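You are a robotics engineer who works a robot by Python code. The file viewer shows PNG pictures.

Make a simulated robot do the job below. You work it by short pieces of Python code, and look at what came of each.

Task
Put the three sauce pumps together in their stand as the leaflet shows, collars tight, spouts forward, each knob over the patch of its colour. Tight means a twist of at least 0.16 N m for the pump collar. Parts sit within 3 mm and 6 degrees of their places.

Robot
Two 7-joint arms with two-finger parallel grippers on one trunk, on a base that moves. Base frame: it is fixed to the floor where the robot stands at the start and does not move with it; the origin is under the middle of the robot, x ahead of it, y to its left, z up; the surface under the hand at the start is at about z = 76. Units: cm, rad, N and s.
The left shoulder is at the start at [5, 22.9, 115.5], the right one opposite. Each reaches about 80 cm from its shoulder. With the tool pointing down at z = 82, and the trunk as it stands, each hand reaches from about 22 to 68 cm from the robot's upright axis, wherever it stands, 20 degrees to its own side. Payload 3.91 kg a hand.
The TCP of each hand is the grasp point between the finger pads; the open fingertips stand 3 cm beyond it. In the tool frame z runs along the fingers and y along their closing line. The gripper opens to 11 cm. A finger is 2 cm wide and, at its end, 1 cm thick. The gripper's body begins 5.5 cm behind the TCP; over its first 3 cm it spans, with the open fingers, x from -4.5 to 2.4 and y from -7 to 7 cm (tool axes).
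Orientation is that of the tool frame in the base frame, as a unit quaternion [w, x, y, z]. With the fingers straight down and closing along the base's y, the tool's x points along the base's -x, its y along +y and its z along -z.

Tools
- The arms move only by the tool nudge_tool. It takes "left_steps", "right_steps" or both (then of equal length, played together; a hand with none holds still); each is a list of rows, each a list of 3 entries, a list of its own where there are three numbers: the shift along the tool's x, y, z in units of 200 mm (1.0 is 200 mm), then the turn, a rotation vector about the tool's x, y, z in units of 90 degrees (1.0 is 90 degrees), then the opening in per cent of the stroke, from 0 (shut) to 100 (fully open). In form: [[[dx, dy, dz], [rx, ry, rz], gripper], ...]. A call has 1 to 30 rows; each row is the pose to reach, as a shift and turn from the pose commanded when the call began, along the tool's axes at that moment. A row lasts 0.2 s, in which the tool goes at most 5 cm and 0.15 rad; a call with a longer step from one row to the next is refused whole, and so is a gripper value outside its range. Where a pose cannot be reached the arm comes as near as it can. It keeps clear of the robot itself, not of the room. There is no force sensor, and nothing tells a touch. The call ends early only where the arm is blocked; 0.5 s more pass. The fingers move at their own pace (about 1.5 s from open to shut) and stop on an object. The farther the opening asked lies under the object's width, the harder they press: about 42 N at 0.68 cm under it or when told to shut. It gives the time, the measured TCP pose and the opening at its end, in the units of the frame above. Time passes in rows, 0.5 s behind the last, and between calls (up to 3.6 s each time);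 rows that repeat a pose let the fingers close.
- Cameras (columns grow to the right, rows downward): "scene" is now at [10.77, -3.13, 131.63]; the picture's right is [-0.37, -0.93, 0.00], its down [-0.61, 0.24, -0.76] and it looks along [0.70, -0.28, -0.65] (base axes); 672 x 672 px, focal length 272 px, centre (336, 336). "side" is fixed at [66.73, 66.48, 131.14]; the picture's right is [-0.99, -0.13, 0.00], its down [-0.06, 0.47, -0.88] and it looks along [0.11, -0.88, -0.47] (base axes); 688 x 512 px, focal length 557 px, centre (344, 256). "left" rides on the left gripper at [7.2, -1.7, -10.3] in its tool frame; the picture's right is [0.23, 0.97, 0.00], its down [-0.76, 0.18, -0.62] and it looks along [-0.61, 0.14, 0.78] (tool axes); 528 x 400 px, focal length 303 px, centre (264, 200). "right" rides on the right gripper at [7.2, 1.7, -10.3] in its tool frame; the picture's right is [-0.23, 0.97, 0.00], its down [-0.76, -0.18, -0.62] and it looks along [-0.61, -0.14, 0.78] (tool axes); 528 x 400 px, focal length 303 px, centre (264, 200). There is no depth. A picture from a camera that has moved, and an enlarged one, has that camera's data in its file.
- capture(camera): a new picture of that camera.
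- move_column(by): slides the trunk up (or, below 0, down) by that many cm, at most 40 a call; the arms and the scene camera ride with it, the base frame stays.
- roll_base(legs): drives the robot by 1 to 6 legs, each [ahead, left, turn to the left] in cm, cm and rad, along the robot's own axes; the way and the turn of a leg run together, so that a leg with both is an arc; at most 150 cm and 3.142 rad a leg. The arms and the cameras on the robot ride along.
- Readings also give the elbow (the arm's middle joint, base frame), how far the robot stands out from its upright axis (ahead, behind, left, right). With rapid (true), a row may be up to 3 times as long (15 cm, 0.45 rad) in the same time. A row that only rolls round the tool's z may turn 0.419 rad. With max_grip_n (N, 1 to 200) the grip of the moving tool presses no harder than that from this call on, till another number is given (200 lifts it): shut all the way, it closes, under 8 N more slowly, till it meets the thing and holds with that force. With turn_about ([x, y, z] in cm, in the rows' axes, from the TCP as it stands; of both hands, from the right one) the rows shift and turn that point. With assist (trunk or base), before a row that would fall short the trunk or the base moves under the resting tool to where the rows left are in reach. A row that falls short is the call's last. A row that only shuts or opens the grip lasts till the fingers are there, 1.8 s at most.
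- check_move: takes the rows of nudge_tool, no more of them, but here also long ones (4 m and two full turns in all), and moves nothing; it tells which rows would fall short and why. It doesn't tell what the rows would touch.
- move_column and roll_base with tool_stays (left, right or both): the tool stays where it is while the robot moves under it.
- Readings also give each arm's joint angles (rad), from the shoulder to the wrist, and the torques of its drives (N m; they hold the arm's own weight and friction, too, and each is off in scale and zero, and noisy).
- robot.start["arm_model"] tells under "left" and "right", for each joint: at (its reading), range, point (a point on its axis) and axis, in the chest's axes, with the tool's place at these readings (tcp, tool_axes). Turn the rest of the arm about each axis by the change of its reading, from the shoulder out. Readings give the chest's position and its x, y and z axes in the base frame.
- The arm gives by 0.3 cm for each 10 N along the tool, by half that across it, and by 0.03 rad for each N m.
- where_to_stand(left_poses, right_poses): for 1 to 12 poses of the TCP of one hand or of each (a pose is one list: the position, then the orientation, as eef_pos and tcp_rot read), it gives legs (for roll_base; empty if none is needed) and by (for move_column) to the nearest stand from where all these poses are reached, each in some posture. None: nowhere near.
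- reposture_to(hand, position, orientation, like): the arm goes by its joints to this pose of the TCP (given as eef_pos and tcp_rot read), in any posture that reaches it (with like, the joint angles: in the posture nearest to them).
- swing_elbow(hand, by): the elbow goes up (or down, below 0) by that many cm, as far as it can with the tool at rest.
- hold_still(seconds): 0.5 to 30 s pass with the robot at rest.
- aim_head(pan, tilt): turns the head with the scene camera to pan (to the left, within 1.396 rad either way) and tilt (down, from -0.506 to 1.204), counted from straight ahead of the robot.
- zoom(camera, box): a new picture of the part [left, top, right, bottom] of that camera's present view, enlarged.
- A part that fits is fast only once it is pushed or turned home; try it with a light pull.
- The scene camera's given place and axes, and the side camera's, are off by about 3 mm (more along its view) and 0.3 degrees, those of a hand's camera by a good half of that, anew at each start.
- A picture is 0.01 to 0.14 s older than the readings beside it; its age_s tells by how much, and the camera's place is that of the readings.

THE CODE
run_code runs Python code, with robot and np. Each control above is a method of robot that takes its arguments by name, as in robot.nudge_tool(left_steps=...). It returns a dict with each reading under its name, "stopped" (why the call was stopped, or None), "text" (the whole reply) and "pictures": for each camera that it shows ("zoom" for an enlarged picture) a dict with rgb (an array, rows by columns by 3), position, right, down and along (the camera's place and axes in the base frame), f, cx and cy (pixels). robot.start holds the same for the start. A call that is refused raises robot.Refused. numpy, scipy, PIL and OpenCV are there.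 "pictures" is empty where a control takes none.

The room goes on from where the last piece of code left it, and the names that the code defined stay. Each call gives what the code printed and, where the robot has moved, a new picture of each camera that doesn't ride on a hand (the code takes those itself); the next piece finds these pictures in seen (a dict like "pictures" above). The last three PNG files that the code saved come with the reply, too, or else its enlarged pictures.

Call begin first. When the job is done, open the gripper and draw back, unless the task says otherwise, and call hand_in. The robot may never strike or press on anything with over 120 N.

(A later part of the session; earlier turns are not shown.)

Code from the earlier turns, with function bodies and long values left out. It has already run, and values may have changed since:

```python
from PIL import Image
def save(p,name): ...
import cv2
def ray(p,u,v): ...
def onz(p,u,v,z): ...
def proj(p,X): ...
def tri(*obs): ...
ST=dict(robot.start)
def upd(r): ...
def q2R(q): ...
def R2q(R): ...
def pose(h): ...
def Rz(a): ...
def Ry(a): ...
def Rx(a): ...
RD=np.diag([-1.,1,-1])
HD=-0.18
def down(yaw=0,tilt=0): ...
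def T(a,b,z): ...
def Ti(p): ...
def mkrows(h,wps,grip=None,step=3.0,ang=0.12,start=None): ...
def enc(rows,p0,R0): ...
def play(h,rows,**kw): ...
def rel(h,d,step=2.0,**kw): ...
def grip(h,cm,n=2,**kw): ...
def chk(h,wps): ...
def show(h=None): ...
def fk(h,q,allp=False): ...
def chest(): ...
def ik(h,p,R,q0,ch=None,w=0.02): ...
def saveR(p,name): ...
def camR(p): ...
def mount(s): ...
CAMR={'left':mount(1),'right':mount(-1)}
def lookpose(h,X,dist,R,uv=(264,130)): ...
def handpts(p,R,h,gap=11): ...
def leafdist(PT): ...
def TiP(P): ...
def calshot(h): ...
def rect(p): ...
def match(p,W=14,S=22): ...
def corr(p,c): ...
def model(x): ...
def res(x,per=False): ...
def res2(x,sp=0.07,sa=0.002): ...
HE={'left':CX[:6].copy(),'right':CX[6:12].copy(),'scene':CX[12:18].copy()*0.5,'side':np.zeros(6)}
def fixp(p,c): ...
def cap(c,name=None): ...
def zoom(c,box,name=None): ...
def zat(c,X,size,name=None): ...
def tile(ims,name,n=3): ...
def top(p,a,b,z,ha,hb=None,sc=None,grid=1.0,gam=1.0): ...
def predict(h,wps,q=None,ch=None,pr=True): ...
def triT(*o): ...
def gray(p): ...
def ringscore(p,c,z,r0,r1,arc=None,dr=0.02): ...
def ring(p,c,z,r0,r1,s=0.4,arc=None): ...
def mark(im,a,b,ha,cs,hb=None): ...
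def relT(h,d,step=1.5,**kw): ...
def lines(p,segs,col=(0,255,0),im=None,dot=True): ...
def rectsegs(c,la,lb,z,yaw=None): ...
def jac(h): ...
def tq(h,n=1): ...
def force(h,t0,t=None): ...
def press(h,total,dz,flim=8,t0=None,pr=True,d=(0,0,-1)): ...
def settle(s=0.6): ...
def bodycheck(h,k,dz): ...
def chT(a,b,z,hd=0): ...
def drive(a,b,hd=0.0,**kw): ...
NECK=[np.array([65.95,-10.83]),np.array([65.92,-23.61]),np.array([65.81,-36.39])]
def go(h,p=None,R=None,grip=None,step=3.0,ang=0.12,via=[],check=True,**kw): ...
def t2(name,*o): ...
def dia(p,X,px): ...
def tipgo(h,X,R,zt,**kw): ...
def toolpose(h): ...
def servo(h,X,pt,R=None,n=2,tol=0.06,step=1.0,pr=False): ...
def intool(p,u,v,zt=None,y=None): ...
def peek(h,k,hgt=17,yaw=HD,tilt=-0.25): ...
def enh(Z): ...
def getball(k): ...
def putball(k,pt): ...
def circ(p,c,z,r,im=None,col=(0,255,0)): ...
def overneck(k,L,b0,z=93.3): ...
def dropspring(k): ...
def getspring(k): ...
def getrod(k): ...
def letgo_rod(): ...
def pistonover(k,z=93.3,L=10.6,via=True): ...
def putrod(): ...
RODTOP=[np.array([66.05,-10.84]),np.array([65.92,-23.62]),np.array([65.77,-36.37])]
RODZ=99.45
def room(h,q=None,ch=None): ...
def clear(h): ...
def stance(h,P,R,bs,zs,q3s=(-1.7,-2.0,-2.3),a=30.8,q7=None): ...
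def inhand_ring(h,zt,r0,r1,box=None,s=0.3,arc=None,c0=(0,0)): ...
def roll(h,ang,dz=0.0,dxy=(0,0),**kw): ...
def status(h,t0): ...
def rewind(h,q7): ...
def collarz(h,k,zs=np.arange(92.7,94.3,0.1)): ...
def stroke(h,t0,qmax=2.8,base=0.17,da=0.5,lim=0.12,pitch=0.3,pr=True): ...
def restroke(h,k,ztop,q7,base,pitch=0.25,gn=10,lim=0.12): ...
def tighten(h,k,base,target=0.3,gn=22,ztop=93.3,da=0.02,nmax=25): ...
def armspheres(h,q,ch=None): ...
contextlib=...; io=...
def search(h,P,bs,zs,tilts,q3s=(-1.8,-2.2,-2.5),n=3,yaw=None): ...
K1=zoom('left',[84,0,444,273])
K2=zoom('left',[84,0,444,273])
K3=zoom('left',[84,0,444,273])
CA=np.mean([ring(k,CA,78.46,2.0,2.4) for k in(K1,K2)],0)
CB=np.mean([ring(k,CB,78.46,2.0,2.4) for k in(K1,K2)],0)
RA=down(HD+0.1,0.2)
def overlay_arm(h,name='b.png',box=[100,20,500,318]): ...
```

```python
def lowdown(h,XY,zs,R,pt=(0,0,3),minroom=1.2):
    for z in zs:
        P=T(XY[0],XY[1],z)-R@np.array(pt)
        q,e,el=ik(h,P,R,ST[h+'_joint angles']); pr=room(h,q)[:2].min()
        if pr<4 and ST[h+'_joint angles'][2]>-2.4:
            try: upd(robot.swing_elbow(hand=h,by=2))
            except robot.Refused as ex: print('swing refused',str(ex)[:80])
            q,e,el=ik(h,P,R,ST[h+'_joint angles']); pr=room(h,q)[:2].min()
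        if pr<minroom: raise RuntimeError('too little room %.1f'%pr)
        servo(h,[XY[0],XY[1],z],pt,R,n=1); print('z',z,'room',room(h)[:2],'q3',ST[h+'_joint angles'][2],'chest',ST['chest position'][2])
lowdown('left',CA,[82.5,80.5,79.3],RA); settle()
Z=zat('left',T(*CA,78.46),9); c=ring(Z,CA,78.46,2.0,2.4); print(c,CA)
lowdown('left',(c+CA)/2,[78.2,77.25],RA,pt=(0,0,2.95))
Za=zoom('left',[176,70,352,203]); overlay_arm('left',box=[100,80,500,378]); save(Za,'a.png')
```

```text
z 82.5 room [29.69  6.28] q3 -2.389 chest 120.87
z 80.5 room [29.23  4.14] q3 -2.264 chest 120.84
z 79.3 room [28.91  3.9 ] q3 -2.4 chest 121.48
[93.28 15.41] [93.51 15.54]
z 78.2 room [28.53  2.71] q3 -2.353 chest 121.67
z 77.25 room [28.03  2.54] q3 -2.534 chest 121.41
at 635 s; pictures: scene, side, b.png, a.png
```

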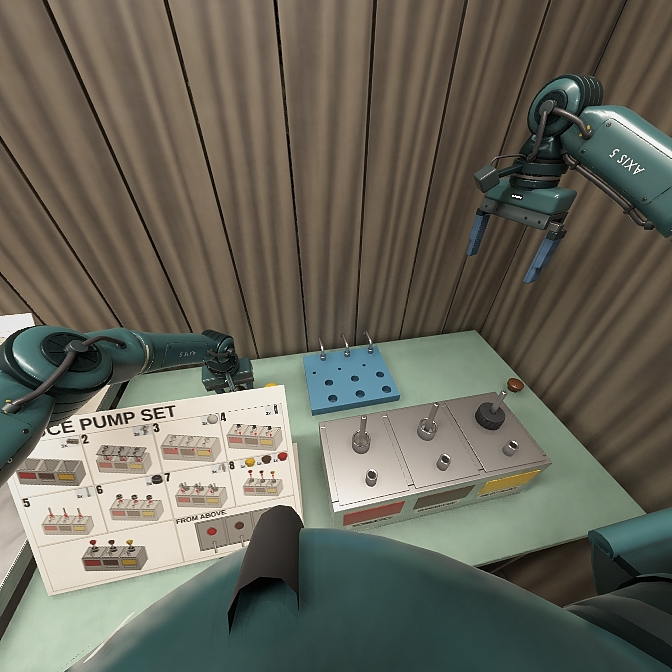

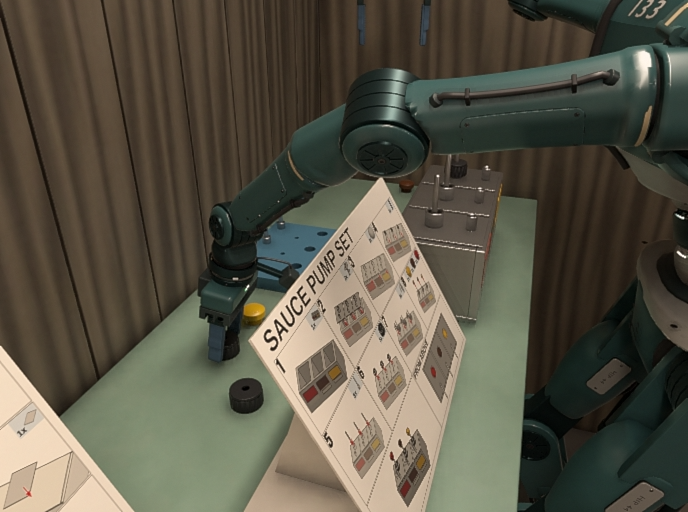

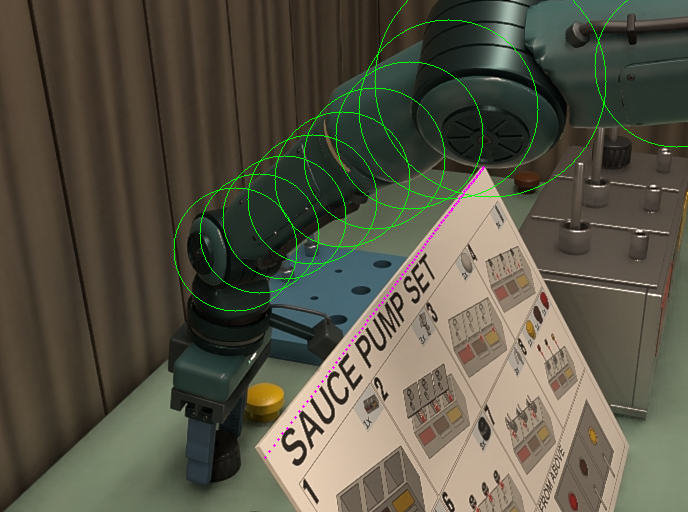

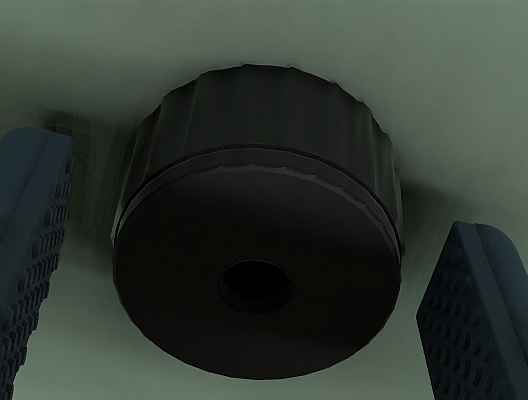

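```python
print('gap',grip('left',0,n=3,max_grip_n=18)); settle()
Z=zoom('left',[176,70,352,203]); tp,tR=Z['tool']; c=ring(Z,CA,78.46,2.0,2.35,s=0.4); c2=ring(Z,c,78.46,0.45,0.7,s=0.2); print(c,c2)
PC=tR.T@(T(*c,78.46)-tp); AX=tR.T@np.array([0,0,1.]); print(PC,AX)
im0=circ(Z,c,78.46,2.2); im0=circ(Z,c,78.46,.56,im0)
relT('left',[0,0,3],step=1); clear('left'); relT('left',[-0.5,0,8],step=2); clear('left'); Z2=zoom('left',[176,70,352,203]); print(ST['left_finger_gap'])
tile([255*(im0/255.)**.55,255*(Z2['rgb']/255.)**.55],'a.png')
```

```text
gap 4.57
[93.36 15.35] [93.43 15.37]
[-0.22 -0.07  1.81] [-0.19 -0.   -0.98]
left room rods/leaflet/wall [29.09  4.73 78.15] hand-leaflet 11.3
left room rods/leaflet/wall [30.47  9.35 78.1 ] hand-leaflet 7.7
4.57
at 639 s; pictures: scene, side, a.png
```

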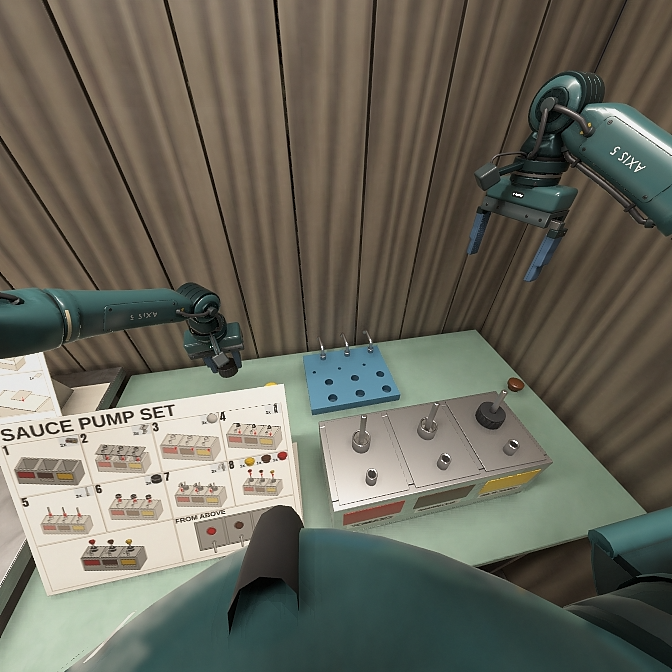

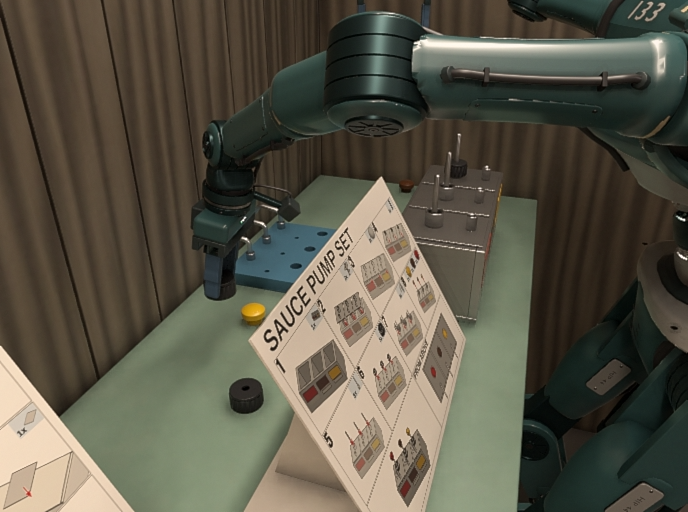

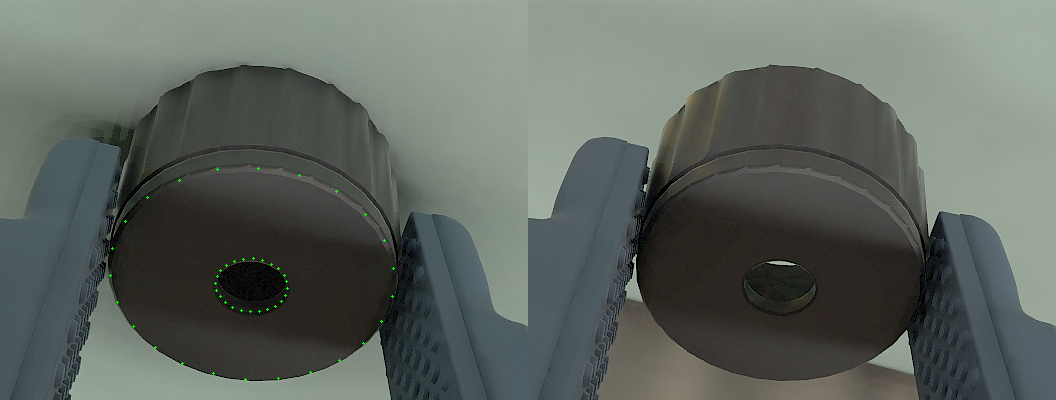

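```python
PC=np.array([-0.25,-0.03,1.81])
RL=down(HD+0.0,0.19)
go('left',T(91,10,100),RA); go('left',T(85,0,109),RL); clear('left')
go('right',T(84,-44,119),down(HD-1.3))
drive(30,-7); show(); clear('right')
go('left',T(*RODTOP[1],104.5)-RL@PC,RL); clear('left'); show('left')
print(servo('left',[*RODTOP[1],102.5],PC,RL,n=3)); settle()
def collarviews(h,k,PC,R):
    S1=zat('side',T(*NECK[k],99),10); C1=zat('scene',T(*NECK[k],99),10); H1=zat(h,T(*NECK[k],99.5),10)
    tp,tR=H1['tool']; c=Ti(tp+tR@PC); print('collar top',c)
    im=circ(H1,c,c[2],2.2); im=lines(H1,[(T(*RODTOP[k],RODZ)+T(0,s*.45,0),T(*NECK[k],92.8)+T(0,s*.45,0)) for s in(1,-1)],(255,0,255),im); im=circ(H1,NECK[k],92.8,1.6,im,(255,0,255))
    Image.fromarray((255*(im/255.)**.7).astype(np.uint8)).resize((1056,800),Image.BICUBIC).save('a.png'); tile([S1,C1],'b.png'); return S1,C1,H1
S1,C1,H1=collarviews('left',1,PC,RL)
```

```text
left room rods/leaflet/wall [24.97 17.19 63.06] hand-leaflet 12.7
at [29.83 -7.15  0.  ] 0.0020000000000000018
left p [ 81.3  -22.08 108.81] T [ 83.94  -7.17 108.81] yaw -0.182 z-axis [ 0.19 -0.04 -0.98] gap 4.57 q [1.984, 0.11, -1.988, 1.285, -1.234, 1.262, -2.066] elbow T [ 63.6   17.61 132.51]
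right p [ 72.38 -65.28 119.  ] T [ 82.9  -51.27 119.  ] yaw -1.482 z-axis [ 0.  0. -1.] gap 10.97 q [1.887, 0.894, -1.522, 1.016, -1.555, 1.927, -1.707] elbow T [ 54.73 -52.81 127.43]
base [28.07, -12.38, -0.178] chest [28.07, -12.45, 120.91] out [60.1, 29.5, 31.4, 51.8] t 644.5
right room rods/leaflet/wall [27.37 45.94  8.3 ] hand-leaflet 50.0
left room rods/leaflet/wall [15.35 26.13 39.45] hand-leaflet 20.6
left p [ 59.88 -34.89 106.22] T [ 65.16 -23.61 106.22] yaw -0.177 z-axis [ 0.18 -0.04 -0.98] gap 4.57 q [2.073, -0.295, -1.878, 1.48, -1.215, 1.215, -1.477] elbow T [ 60.65   4.73 134.44]
base [28.06, -12.4, -0.178] chest [28.06, -12.44, 120.95] out [60.1, 29.5, 29.5, 51.8] t 646.7
[-0.1  -0.03  0.13]
collar top [ 65.81 -23.64 102.61]
at 649 s; pictures: scene, side, a.png, b.png
```

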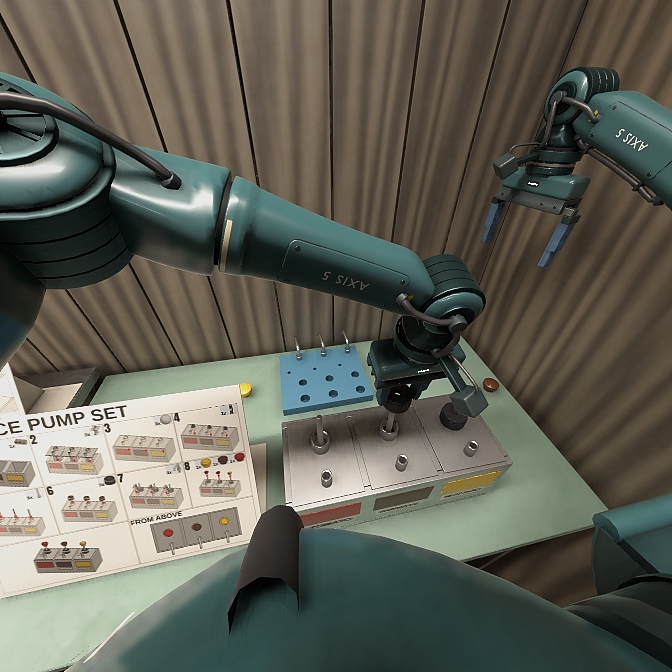

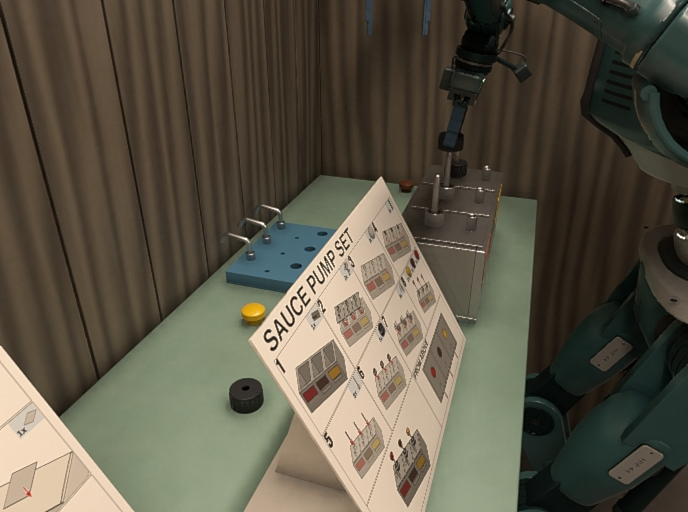

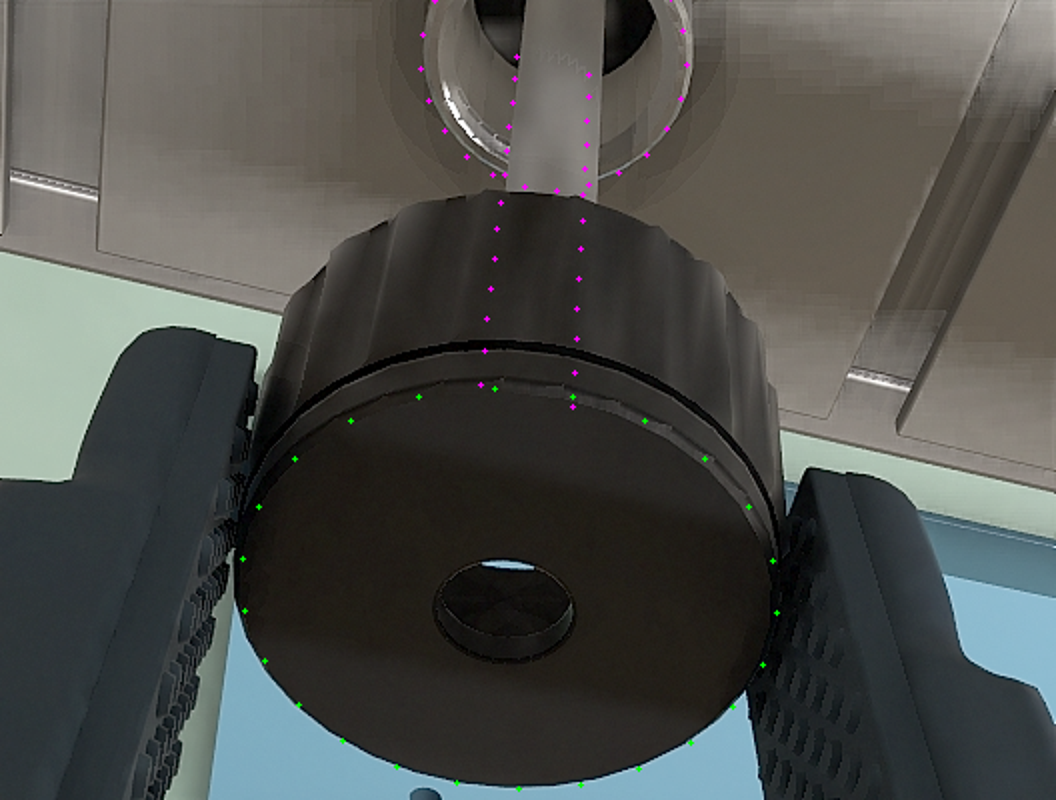

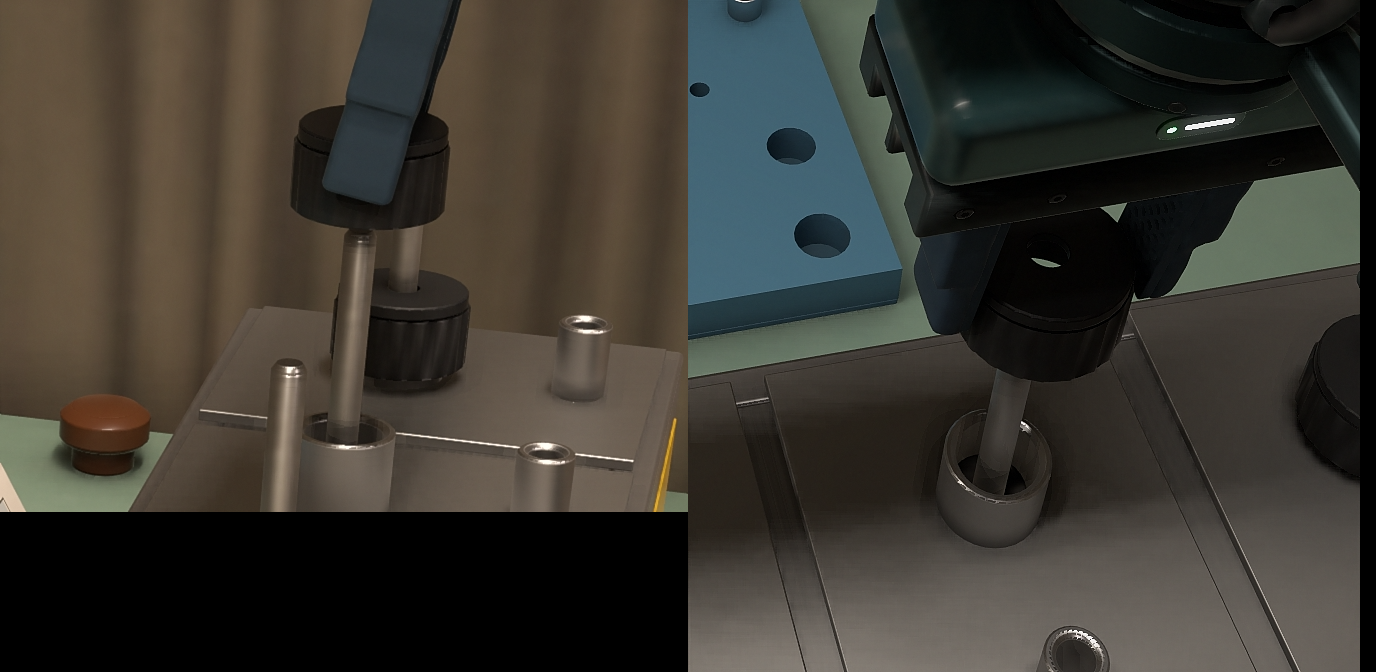

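```python
relT('left',[0.13,0.12,-2.3],step=1); settle(); tp,tR=toolpose('left'); print(Ti(tp+tR@PC)); Za=zat('left',T(*NECK[1],100),4)
t0=tq('left',2); d,F=press('left',1.5,0.3,flim=6,t0=t0)
Zb=zoom('left',[176,70,352,203])
tile([255*(i['rgb']/255.)**.6 for i in(Za,Zb)],'a.png')
if d>1.4 and F[2]<6:
    print(servo('left',[*NECK[1],95.8],PC,RL,n=2)); t0=tq('left',2); Sa=zat('side',T(*NECK[1],95),10)
    d,F=press('left',2.4,0.25,flim=5,t0=t0)
    tp,tR=toolpose('left'); print('collar top',Ti(tp+tR@PC)); tile([Sa,zat('side',T(*NECK[1],95),10)],'b.png')
```

```text
[ 66.03 -23.63 100.26]
0.30 [ 65.29 -23.55 101.62] [-0.55  2.51  1.84 -0.38  0.04 -0.12]
0.60 [ 65.29 -23.51 101.33] [-0.1   1.41  1.46 -0.19  0.12 -0.07]
0.90 [ 65.37 -23.5  101.1 ] [-0.42  3.    2.04 -0.46  0.1  -0.15]
1.20 [ 65.29 -23.49 100.8 ] [-0.37  2.6   1.4  -0.43  0.04 -0.12]
1.50 [ 65.37 -23.53 100.59] [-0.1   2.54  1.62 -0.39  0.1  -0.12]
[-0.03 -0.06 -0.01]
0.25 [ 65.19 -23.67  97.29] [-0.25  1.25  1.43 -0.1   0.06 -0.04]
0.50 [ 65.25 -23.65  96.89] [ 0.02  0.65 -0.04 -0.03  0.09 -0.02]
0.75 [ 65.46 -23.51  96.74] [ 2.92 -1.98 -2.23  0.32  0.4   0.07]
1.00 [ 65.36 -23.47  96.42] [ 2.08 -0.9   0.79  0.24  0.61  0.03]
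1.25 [ 65.33 -23.53  96.09] [ 0.84  0.35  0.67  0.01  0.27 -0.01]
1.50 [ 65.5  -23.4   95.88] [ 1.23  1.05  0.91 -0.1   0.37 -0.02]
1.75 [ 65.33 -23.61  95.83] [ 0.24  1.68  3.09 -0.29  0.08  0.01]
2.00 [ 65.33 -23.61  95.81] [ 0.02  3.17  8.59 -0.34  0.21 -0.12]
collar top [ 65.93 -23.61  94.01]
at 660 s; pictures: scene, side, a.png, b.png
```

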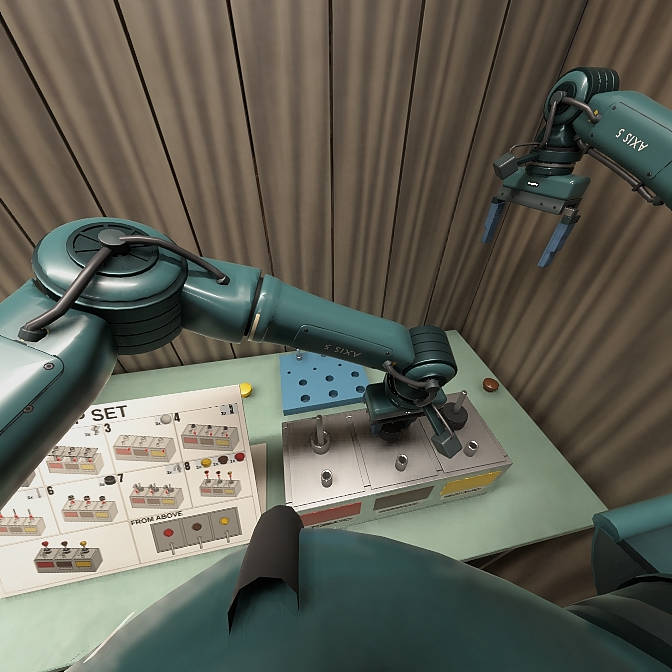

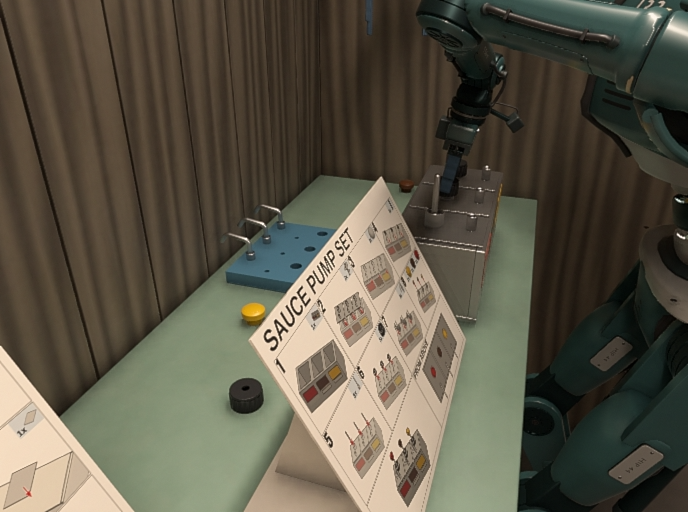

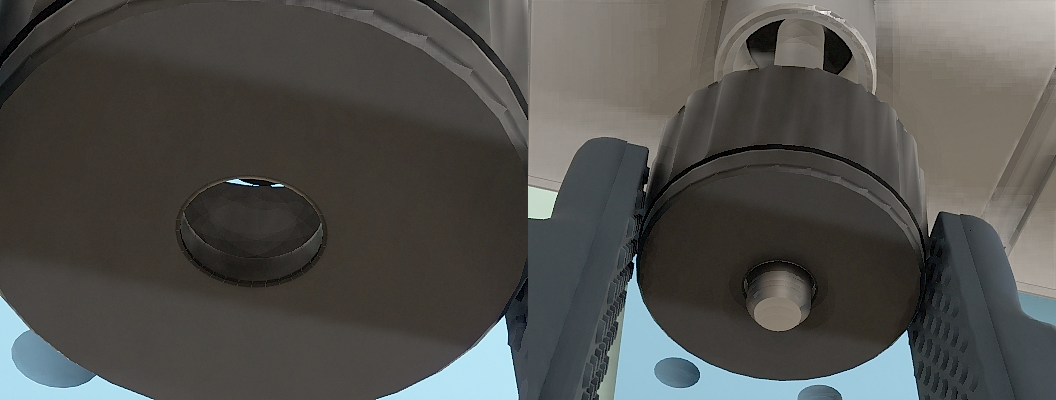

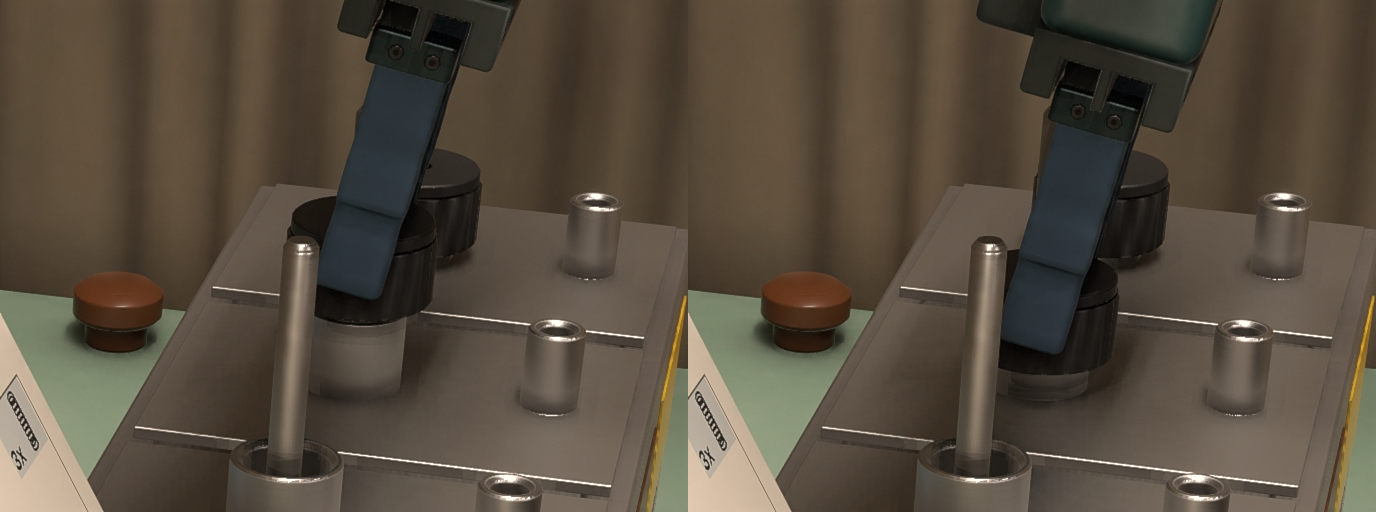

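```python
relT('left',[0,0,0.15]); grip('left',6.0,n=2); relT('left',[0,0,12],step=2)
go('left',T(78,-4,113),down(HD+0.3)); go('left',T(85,11,110),down(HD+0.5))
drive(30.6,6); upd(robot.move_column(by=2.5)); show()
RA=down(HD+0.6,-0.05)
tipgo('left',[*CB,100],RA,3); upd(robot.swing_elbow(hand='left',by=6)); clear('left')
tipgo('left',[*CB,90],RA,3,step=2); clear('left')
lowdown('left',CB,[86,83,80.5],RA); settle(); clear('left')
Z=zat('left',T(*CB,78.46),9); c=ring(Z,CB,78.46,2.0,2.35); print(c,CB); save(dict(rgb=255*(circ(Z,c,78.46,2.2)/255.)**.6),'a.png'); overlay_arm('left',box=[100,80,500,378])
```

```text
at [30.33  5.99  0.  ] -0.0010000000000000009
left p [ 88.85   8.42 112.52] T [ 85.91  24.19 112.52] yaw 0.315 z-axis [ 0.01 -0.   -1.  ] gap 5.96 q [1.883, 0.522, -1.822, 1.29, -1.29, 1.555, -1.916] elbow T [ 62.26  42.98 131.01]
right p [ 75.58 -52.43 121.39] T [ 83.75 -38.05 121.39] yaw -1.482 z-axis [ 0.  0. -1.] gap 10.97 q [1.894, 0.892, -1.527, 1.011, -1.553, 1.929, -1.709] elbow T [ 55.57 -39.41 129.74]
base [30.92, 0.5, -0.181] chest [31.19, 0.52, 123.15] out [60.1, 29.5, 43.6, 51.7] t 668.6
left room rods/leaflet/wall [39.28 14.53 88.31] hand-leaflet 9.4
left room rods/leaflet/wall [36.6   9.37 88.43] hand-leaflet 4.6
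z 86 room [36.16  7.37] q3 -2.173 chest 123.04
z 83 room [35.96  5.14] q3 -2.176 chest 123.05
z 80.5 room [36.1   4.02] q3 -2.244 chest 123.47
left room rods/leaflet/wall [36.14  4.02 88.56] hand-leaflet 6.7
[85.03 24.74] [85.08 24.82]
at 678 s; pictures: scene, side, a.png, b.png
```

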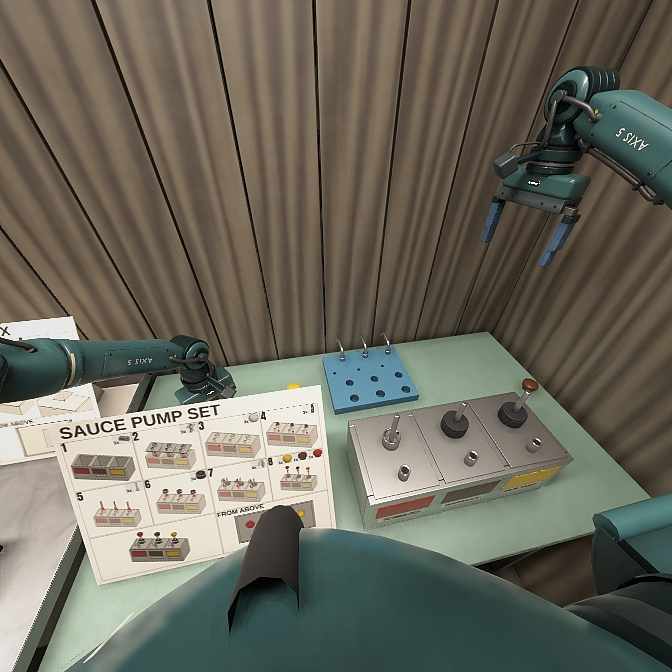

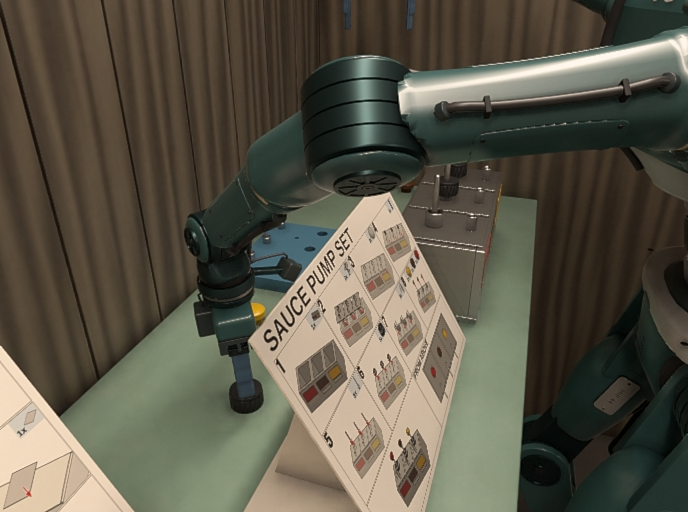

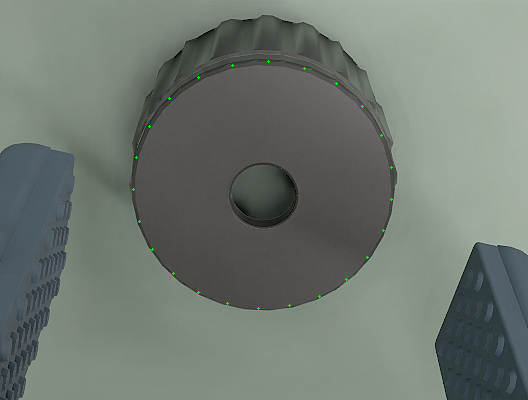

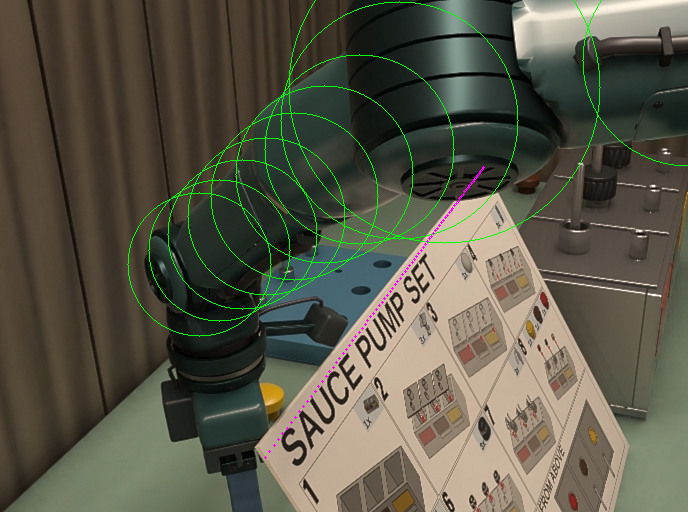

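```python
lowdown('left',[85.05,24.77],[79,78,77.35],RA)
print('gap',grip('left',0,n=3,max_grip_n=18)); settle()
Z=zoom('left',[176,70,352,203]); tp,tR=Z['tool']; c=ring(Z,CB,78.46,2.0,2.35,s=0.4); c2=ring(Z,c,78.46,0.45,0.7,s=0.2); print(c,c2)
PC=tR.T@(T(*(c+c2)/2,78.46)-tp); AX=tR.T@np.array([0,0,1.]); print(PC,AX)
im0=circ(Z,c,78.46,2.2); im0=circ(Z,c,78.46,.56,im0)
relT('left',[0.3,0,3],step=1); clear('left'); relT('left',[2,0,7],step=2); clear('left'); relT('left',[0.5,-2,12],step=2); clear('left')
Z2=zoom('left',[176,70,352,203]); print(ST['left_finger_gap'])
tile([255*(im0/255.)**.55,255*(Z2['rgb']/255.)**.55],'a.png')
```

```text
z 79 room [35.72  3.35] q3 -2.365 chest 123.18
z 78 room [35.95  3.13] q3 -2.515 chest 122.74
z 77.35 room [35.93  2.67] q3 -2.513 chest 122.76
gap 4.45
[84.92 24.74] [84.94 24.77]
[ 0.12 -0.06  1.9 ] [ 0.05 -0.   -1.  ]
left room rods/leaflet/wall [36.    4.35 88.35] hand-leaflet 7.0
left room rods/leaflet/wall [37.33  8.83 88.46] hand-leaflet 6.9
left room rods/leaflet/wall [38.75 16.01 86.41] hand-leaflet 11.0
4.45
at 688 s; pictures: scene, side, a.png
```

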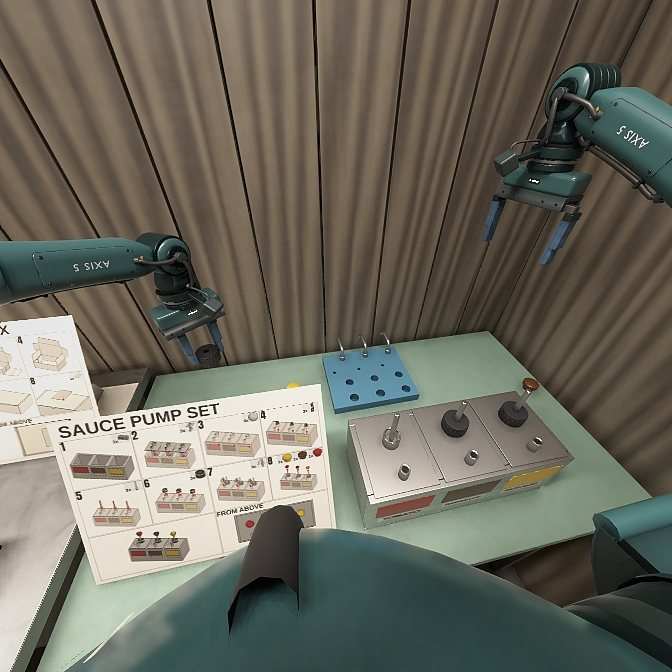

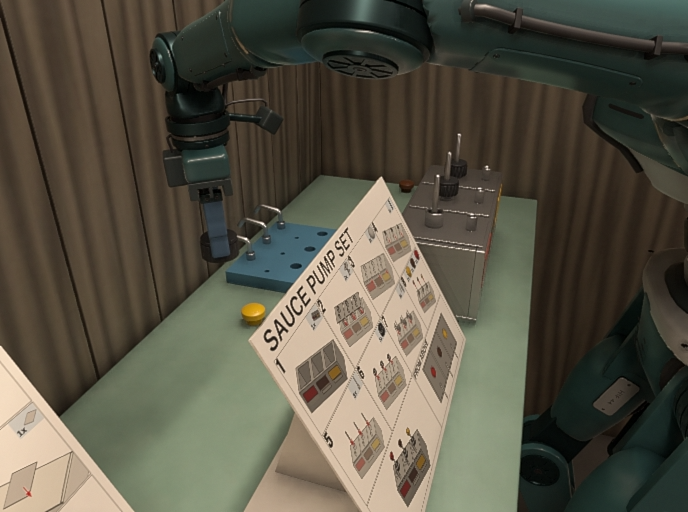

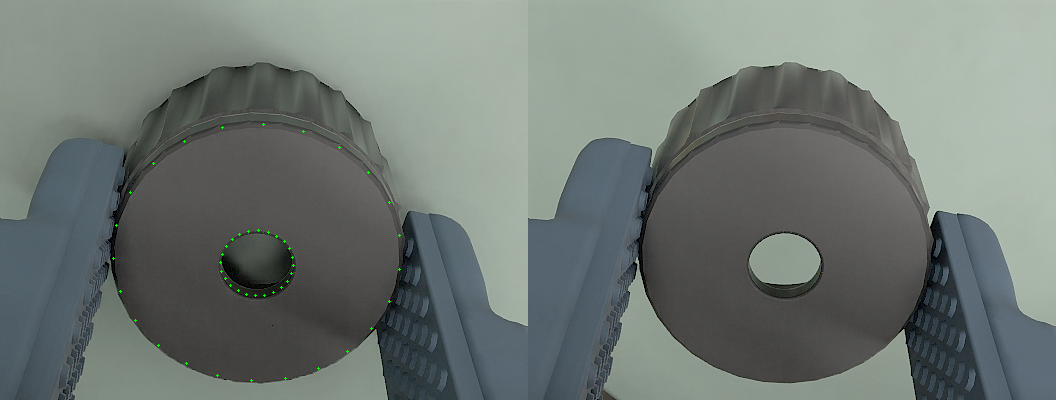

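```python
HE['left'][:3]+=CAMR['left'].T@np.array([0,0.05,0]); HE['right'][:3]+=CAMR['right'].T@np.array([0,-0.03,0])
PC=np.array([0.11,-0.01,1.9]); RL=down(HD,-0.05)
go('left',T(85,12,111),RL); drive(30,-3)
go('left',T(78,-8,110),RL)
go('left',T(*RODTOP[0],104.5)-RL@PC,RL); clear('left'); clear('right'); show('left')
print(servo('left',[*RODTOP[0],102.5],PC,RL,n=3)); settle()
S1,C1,H1=collarviews('left',0,PC,RL)
```

```text
at [30.31 -2.89  0.  ] 0.0020000000000000018
left room rods/leaflet/wall [15.72 16.88 52.26] hand-leaflet 10.3
right room rods/leaflet/wall [27.31 44.02 12.67] hand-leaflet 48.1
left p [ 63.23 -22.48 106.49] T [ 66.23 -10.8  106.49] yaw -0.182 z-axis [-0.05  0.01 -1.  ] gap 4.45 q [1.974, -0.01, -1.894, 1.656, -1.122, 1.237, -1.63] elbow T [ 64.13  17.74 134.58]
base [29.3, -8.3, -0.178] chest [29.23, -8.37, 122.95] out [60.1, 29.5, 29.5, 51.7] t 694.5
[ 0.04 -0.05 -0.01]
collar top [ 66.08 -10.89 102.49]
at 697 s; pictures: scene, side, a.png, b.png
```

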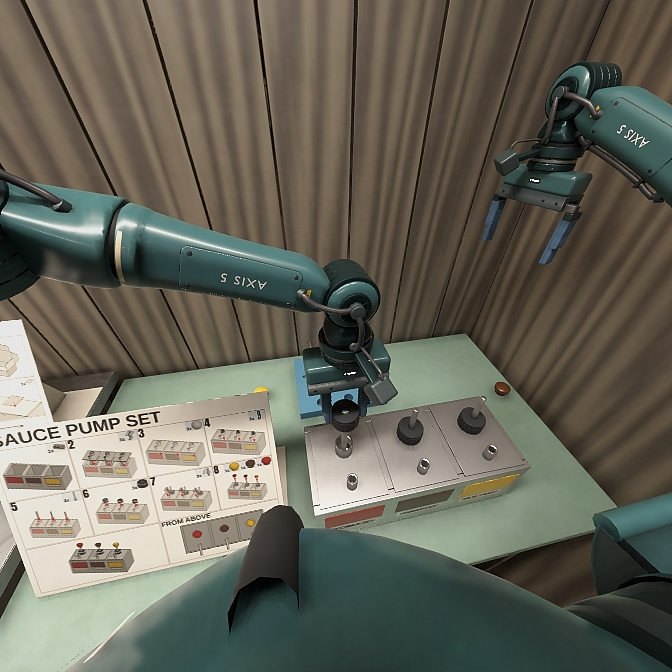

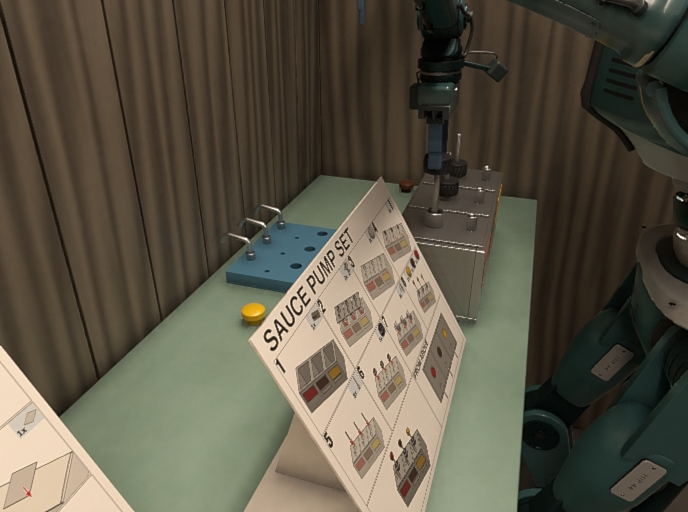

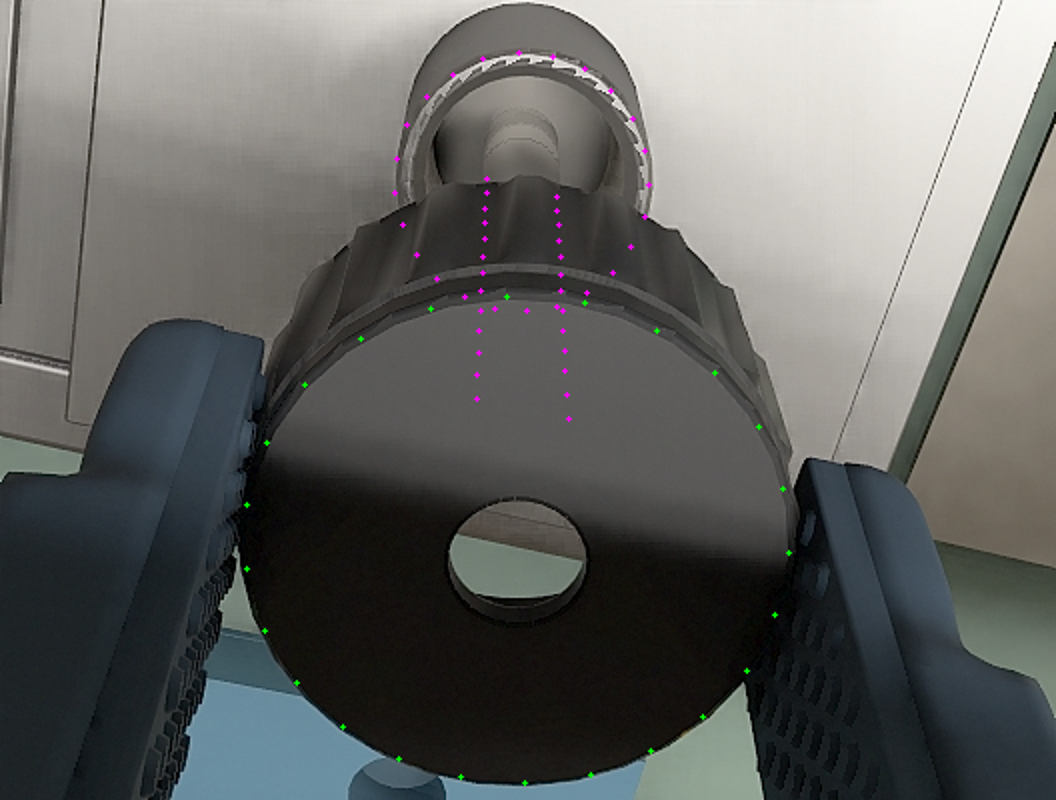

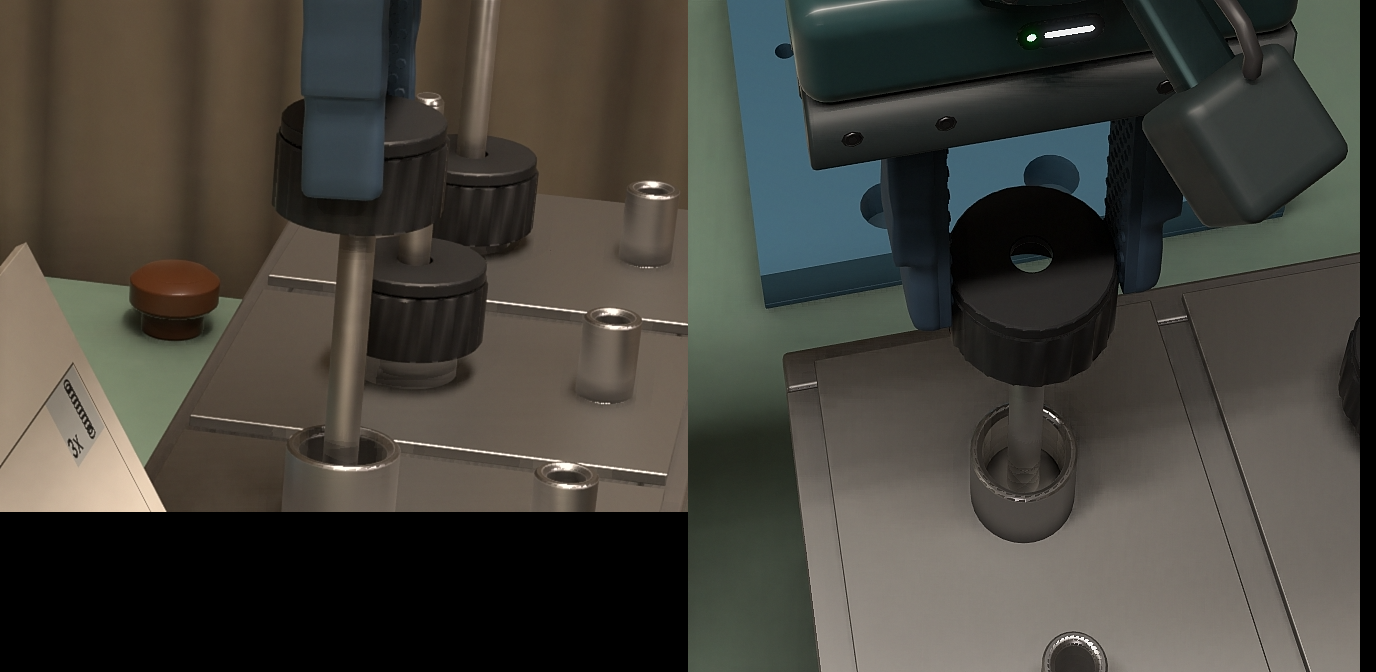

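```python
relT('left',[-0.03,0.05,-2.2],step=1); settle(); tp,tR=toolpose('left'); print(Ti(tp+tR@PC)); Za=zat('left',T(*NECK[0],100),4)
t0=tq('left',2); d,F=press('left',1.5,0.3,flim=6,t0=t0)
Zb=zoom('left',[176,70,352,203])
tile([255*(i['rgb']/255.)**.6 for i in(Za,Zb)],'a.png')
assert d>1.4 and F[2]<6
print(servo('left',[*NECK[0],95.8],PC,RL,n=2)); t0=tq('left',2); clear('left')
d,F=press('left',2.4,0.25,flim=5,t0=t0)
tp,tR=toolpose('left'); ct=Ti(tp+tR@PC); print('collar top',ct); assert ct[2]<94.25
relT('left',[0,0,0.1]); grip('left',6.0,n=2); relT('left',[0,0,12],step=2)
go('left',T(66,10,122),down(HD+0.4,0.3)); go('left',T(72,26,143),down(HD+0.6,1.2))
zat('side',T(*NECK[1],95),16,'b.png');
```

```text
[ 65.92 -10.88 100.32]
0.30 [ 66.22 -10.79 101.89] [-1.01  2.96  1.52 -0.5  -0.11  0.01]
0.60 [ 66.24 -10.89 101.57] [-0.69  2.79  1.2  -0.46 -0.02  0.01]
0.90 [ 66.22 -10.84 101.38] [-1.    3.28  2.18 -0.56 -0.15  0.06]
1.20 [ 66.2  -10.82 100.93] [-0.07  2.65  1.19 -0.43  0.05  0.01]
1.50 [ 66.32 -10.94 100.61] [ 0.06  2.01  0.81 -0.32  0.11  0.01]
[-0.02  0.07 -0.05]
left room rods/leaflet/wall [ 6.95 10.79 52.3 ] hand-leaflet 5.1
0.25 [ 66.15 -10.84  97.4 ] [ 1.58 -2.77  0.82  0.65  0.39 -0.03]
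0.50 [ 66.25 -10.77  97.08] [-0.17  1.85  1.7  -0.26  0.09 -0.03]
0.75 [ 66.13 -10.81  96.79] [ 0.04  1.33  2.02 -0.14  0.17 -0.03]
1.00 [ 66.15 -10.82  96.51] [ 0.7   0.79  1.71 -0.03  0.26 -0.04]
1.25 [ 66.17 -10.73  96.42] [ 0.53  1.23  1.48 -0.15  0.23 -0.03]
1.50 [ 66.1  -10.88  96.15] [ 0.35  1.5   1.8  -0.19  0.24 -0.01]
1.75 [ 66.16 -10.82  95.83] [ 1.97 -0.45 -0.64  0.26  0.67 -0.08]
2.00 [ 66.14 -10.81  95.82] [-0.71  2.92  7.15 -0.22  0.13 -0.04]
collar top [ 65.91 -10.79  93.95]
at 716 s; pictures: scene, side, a.png, b.png
```

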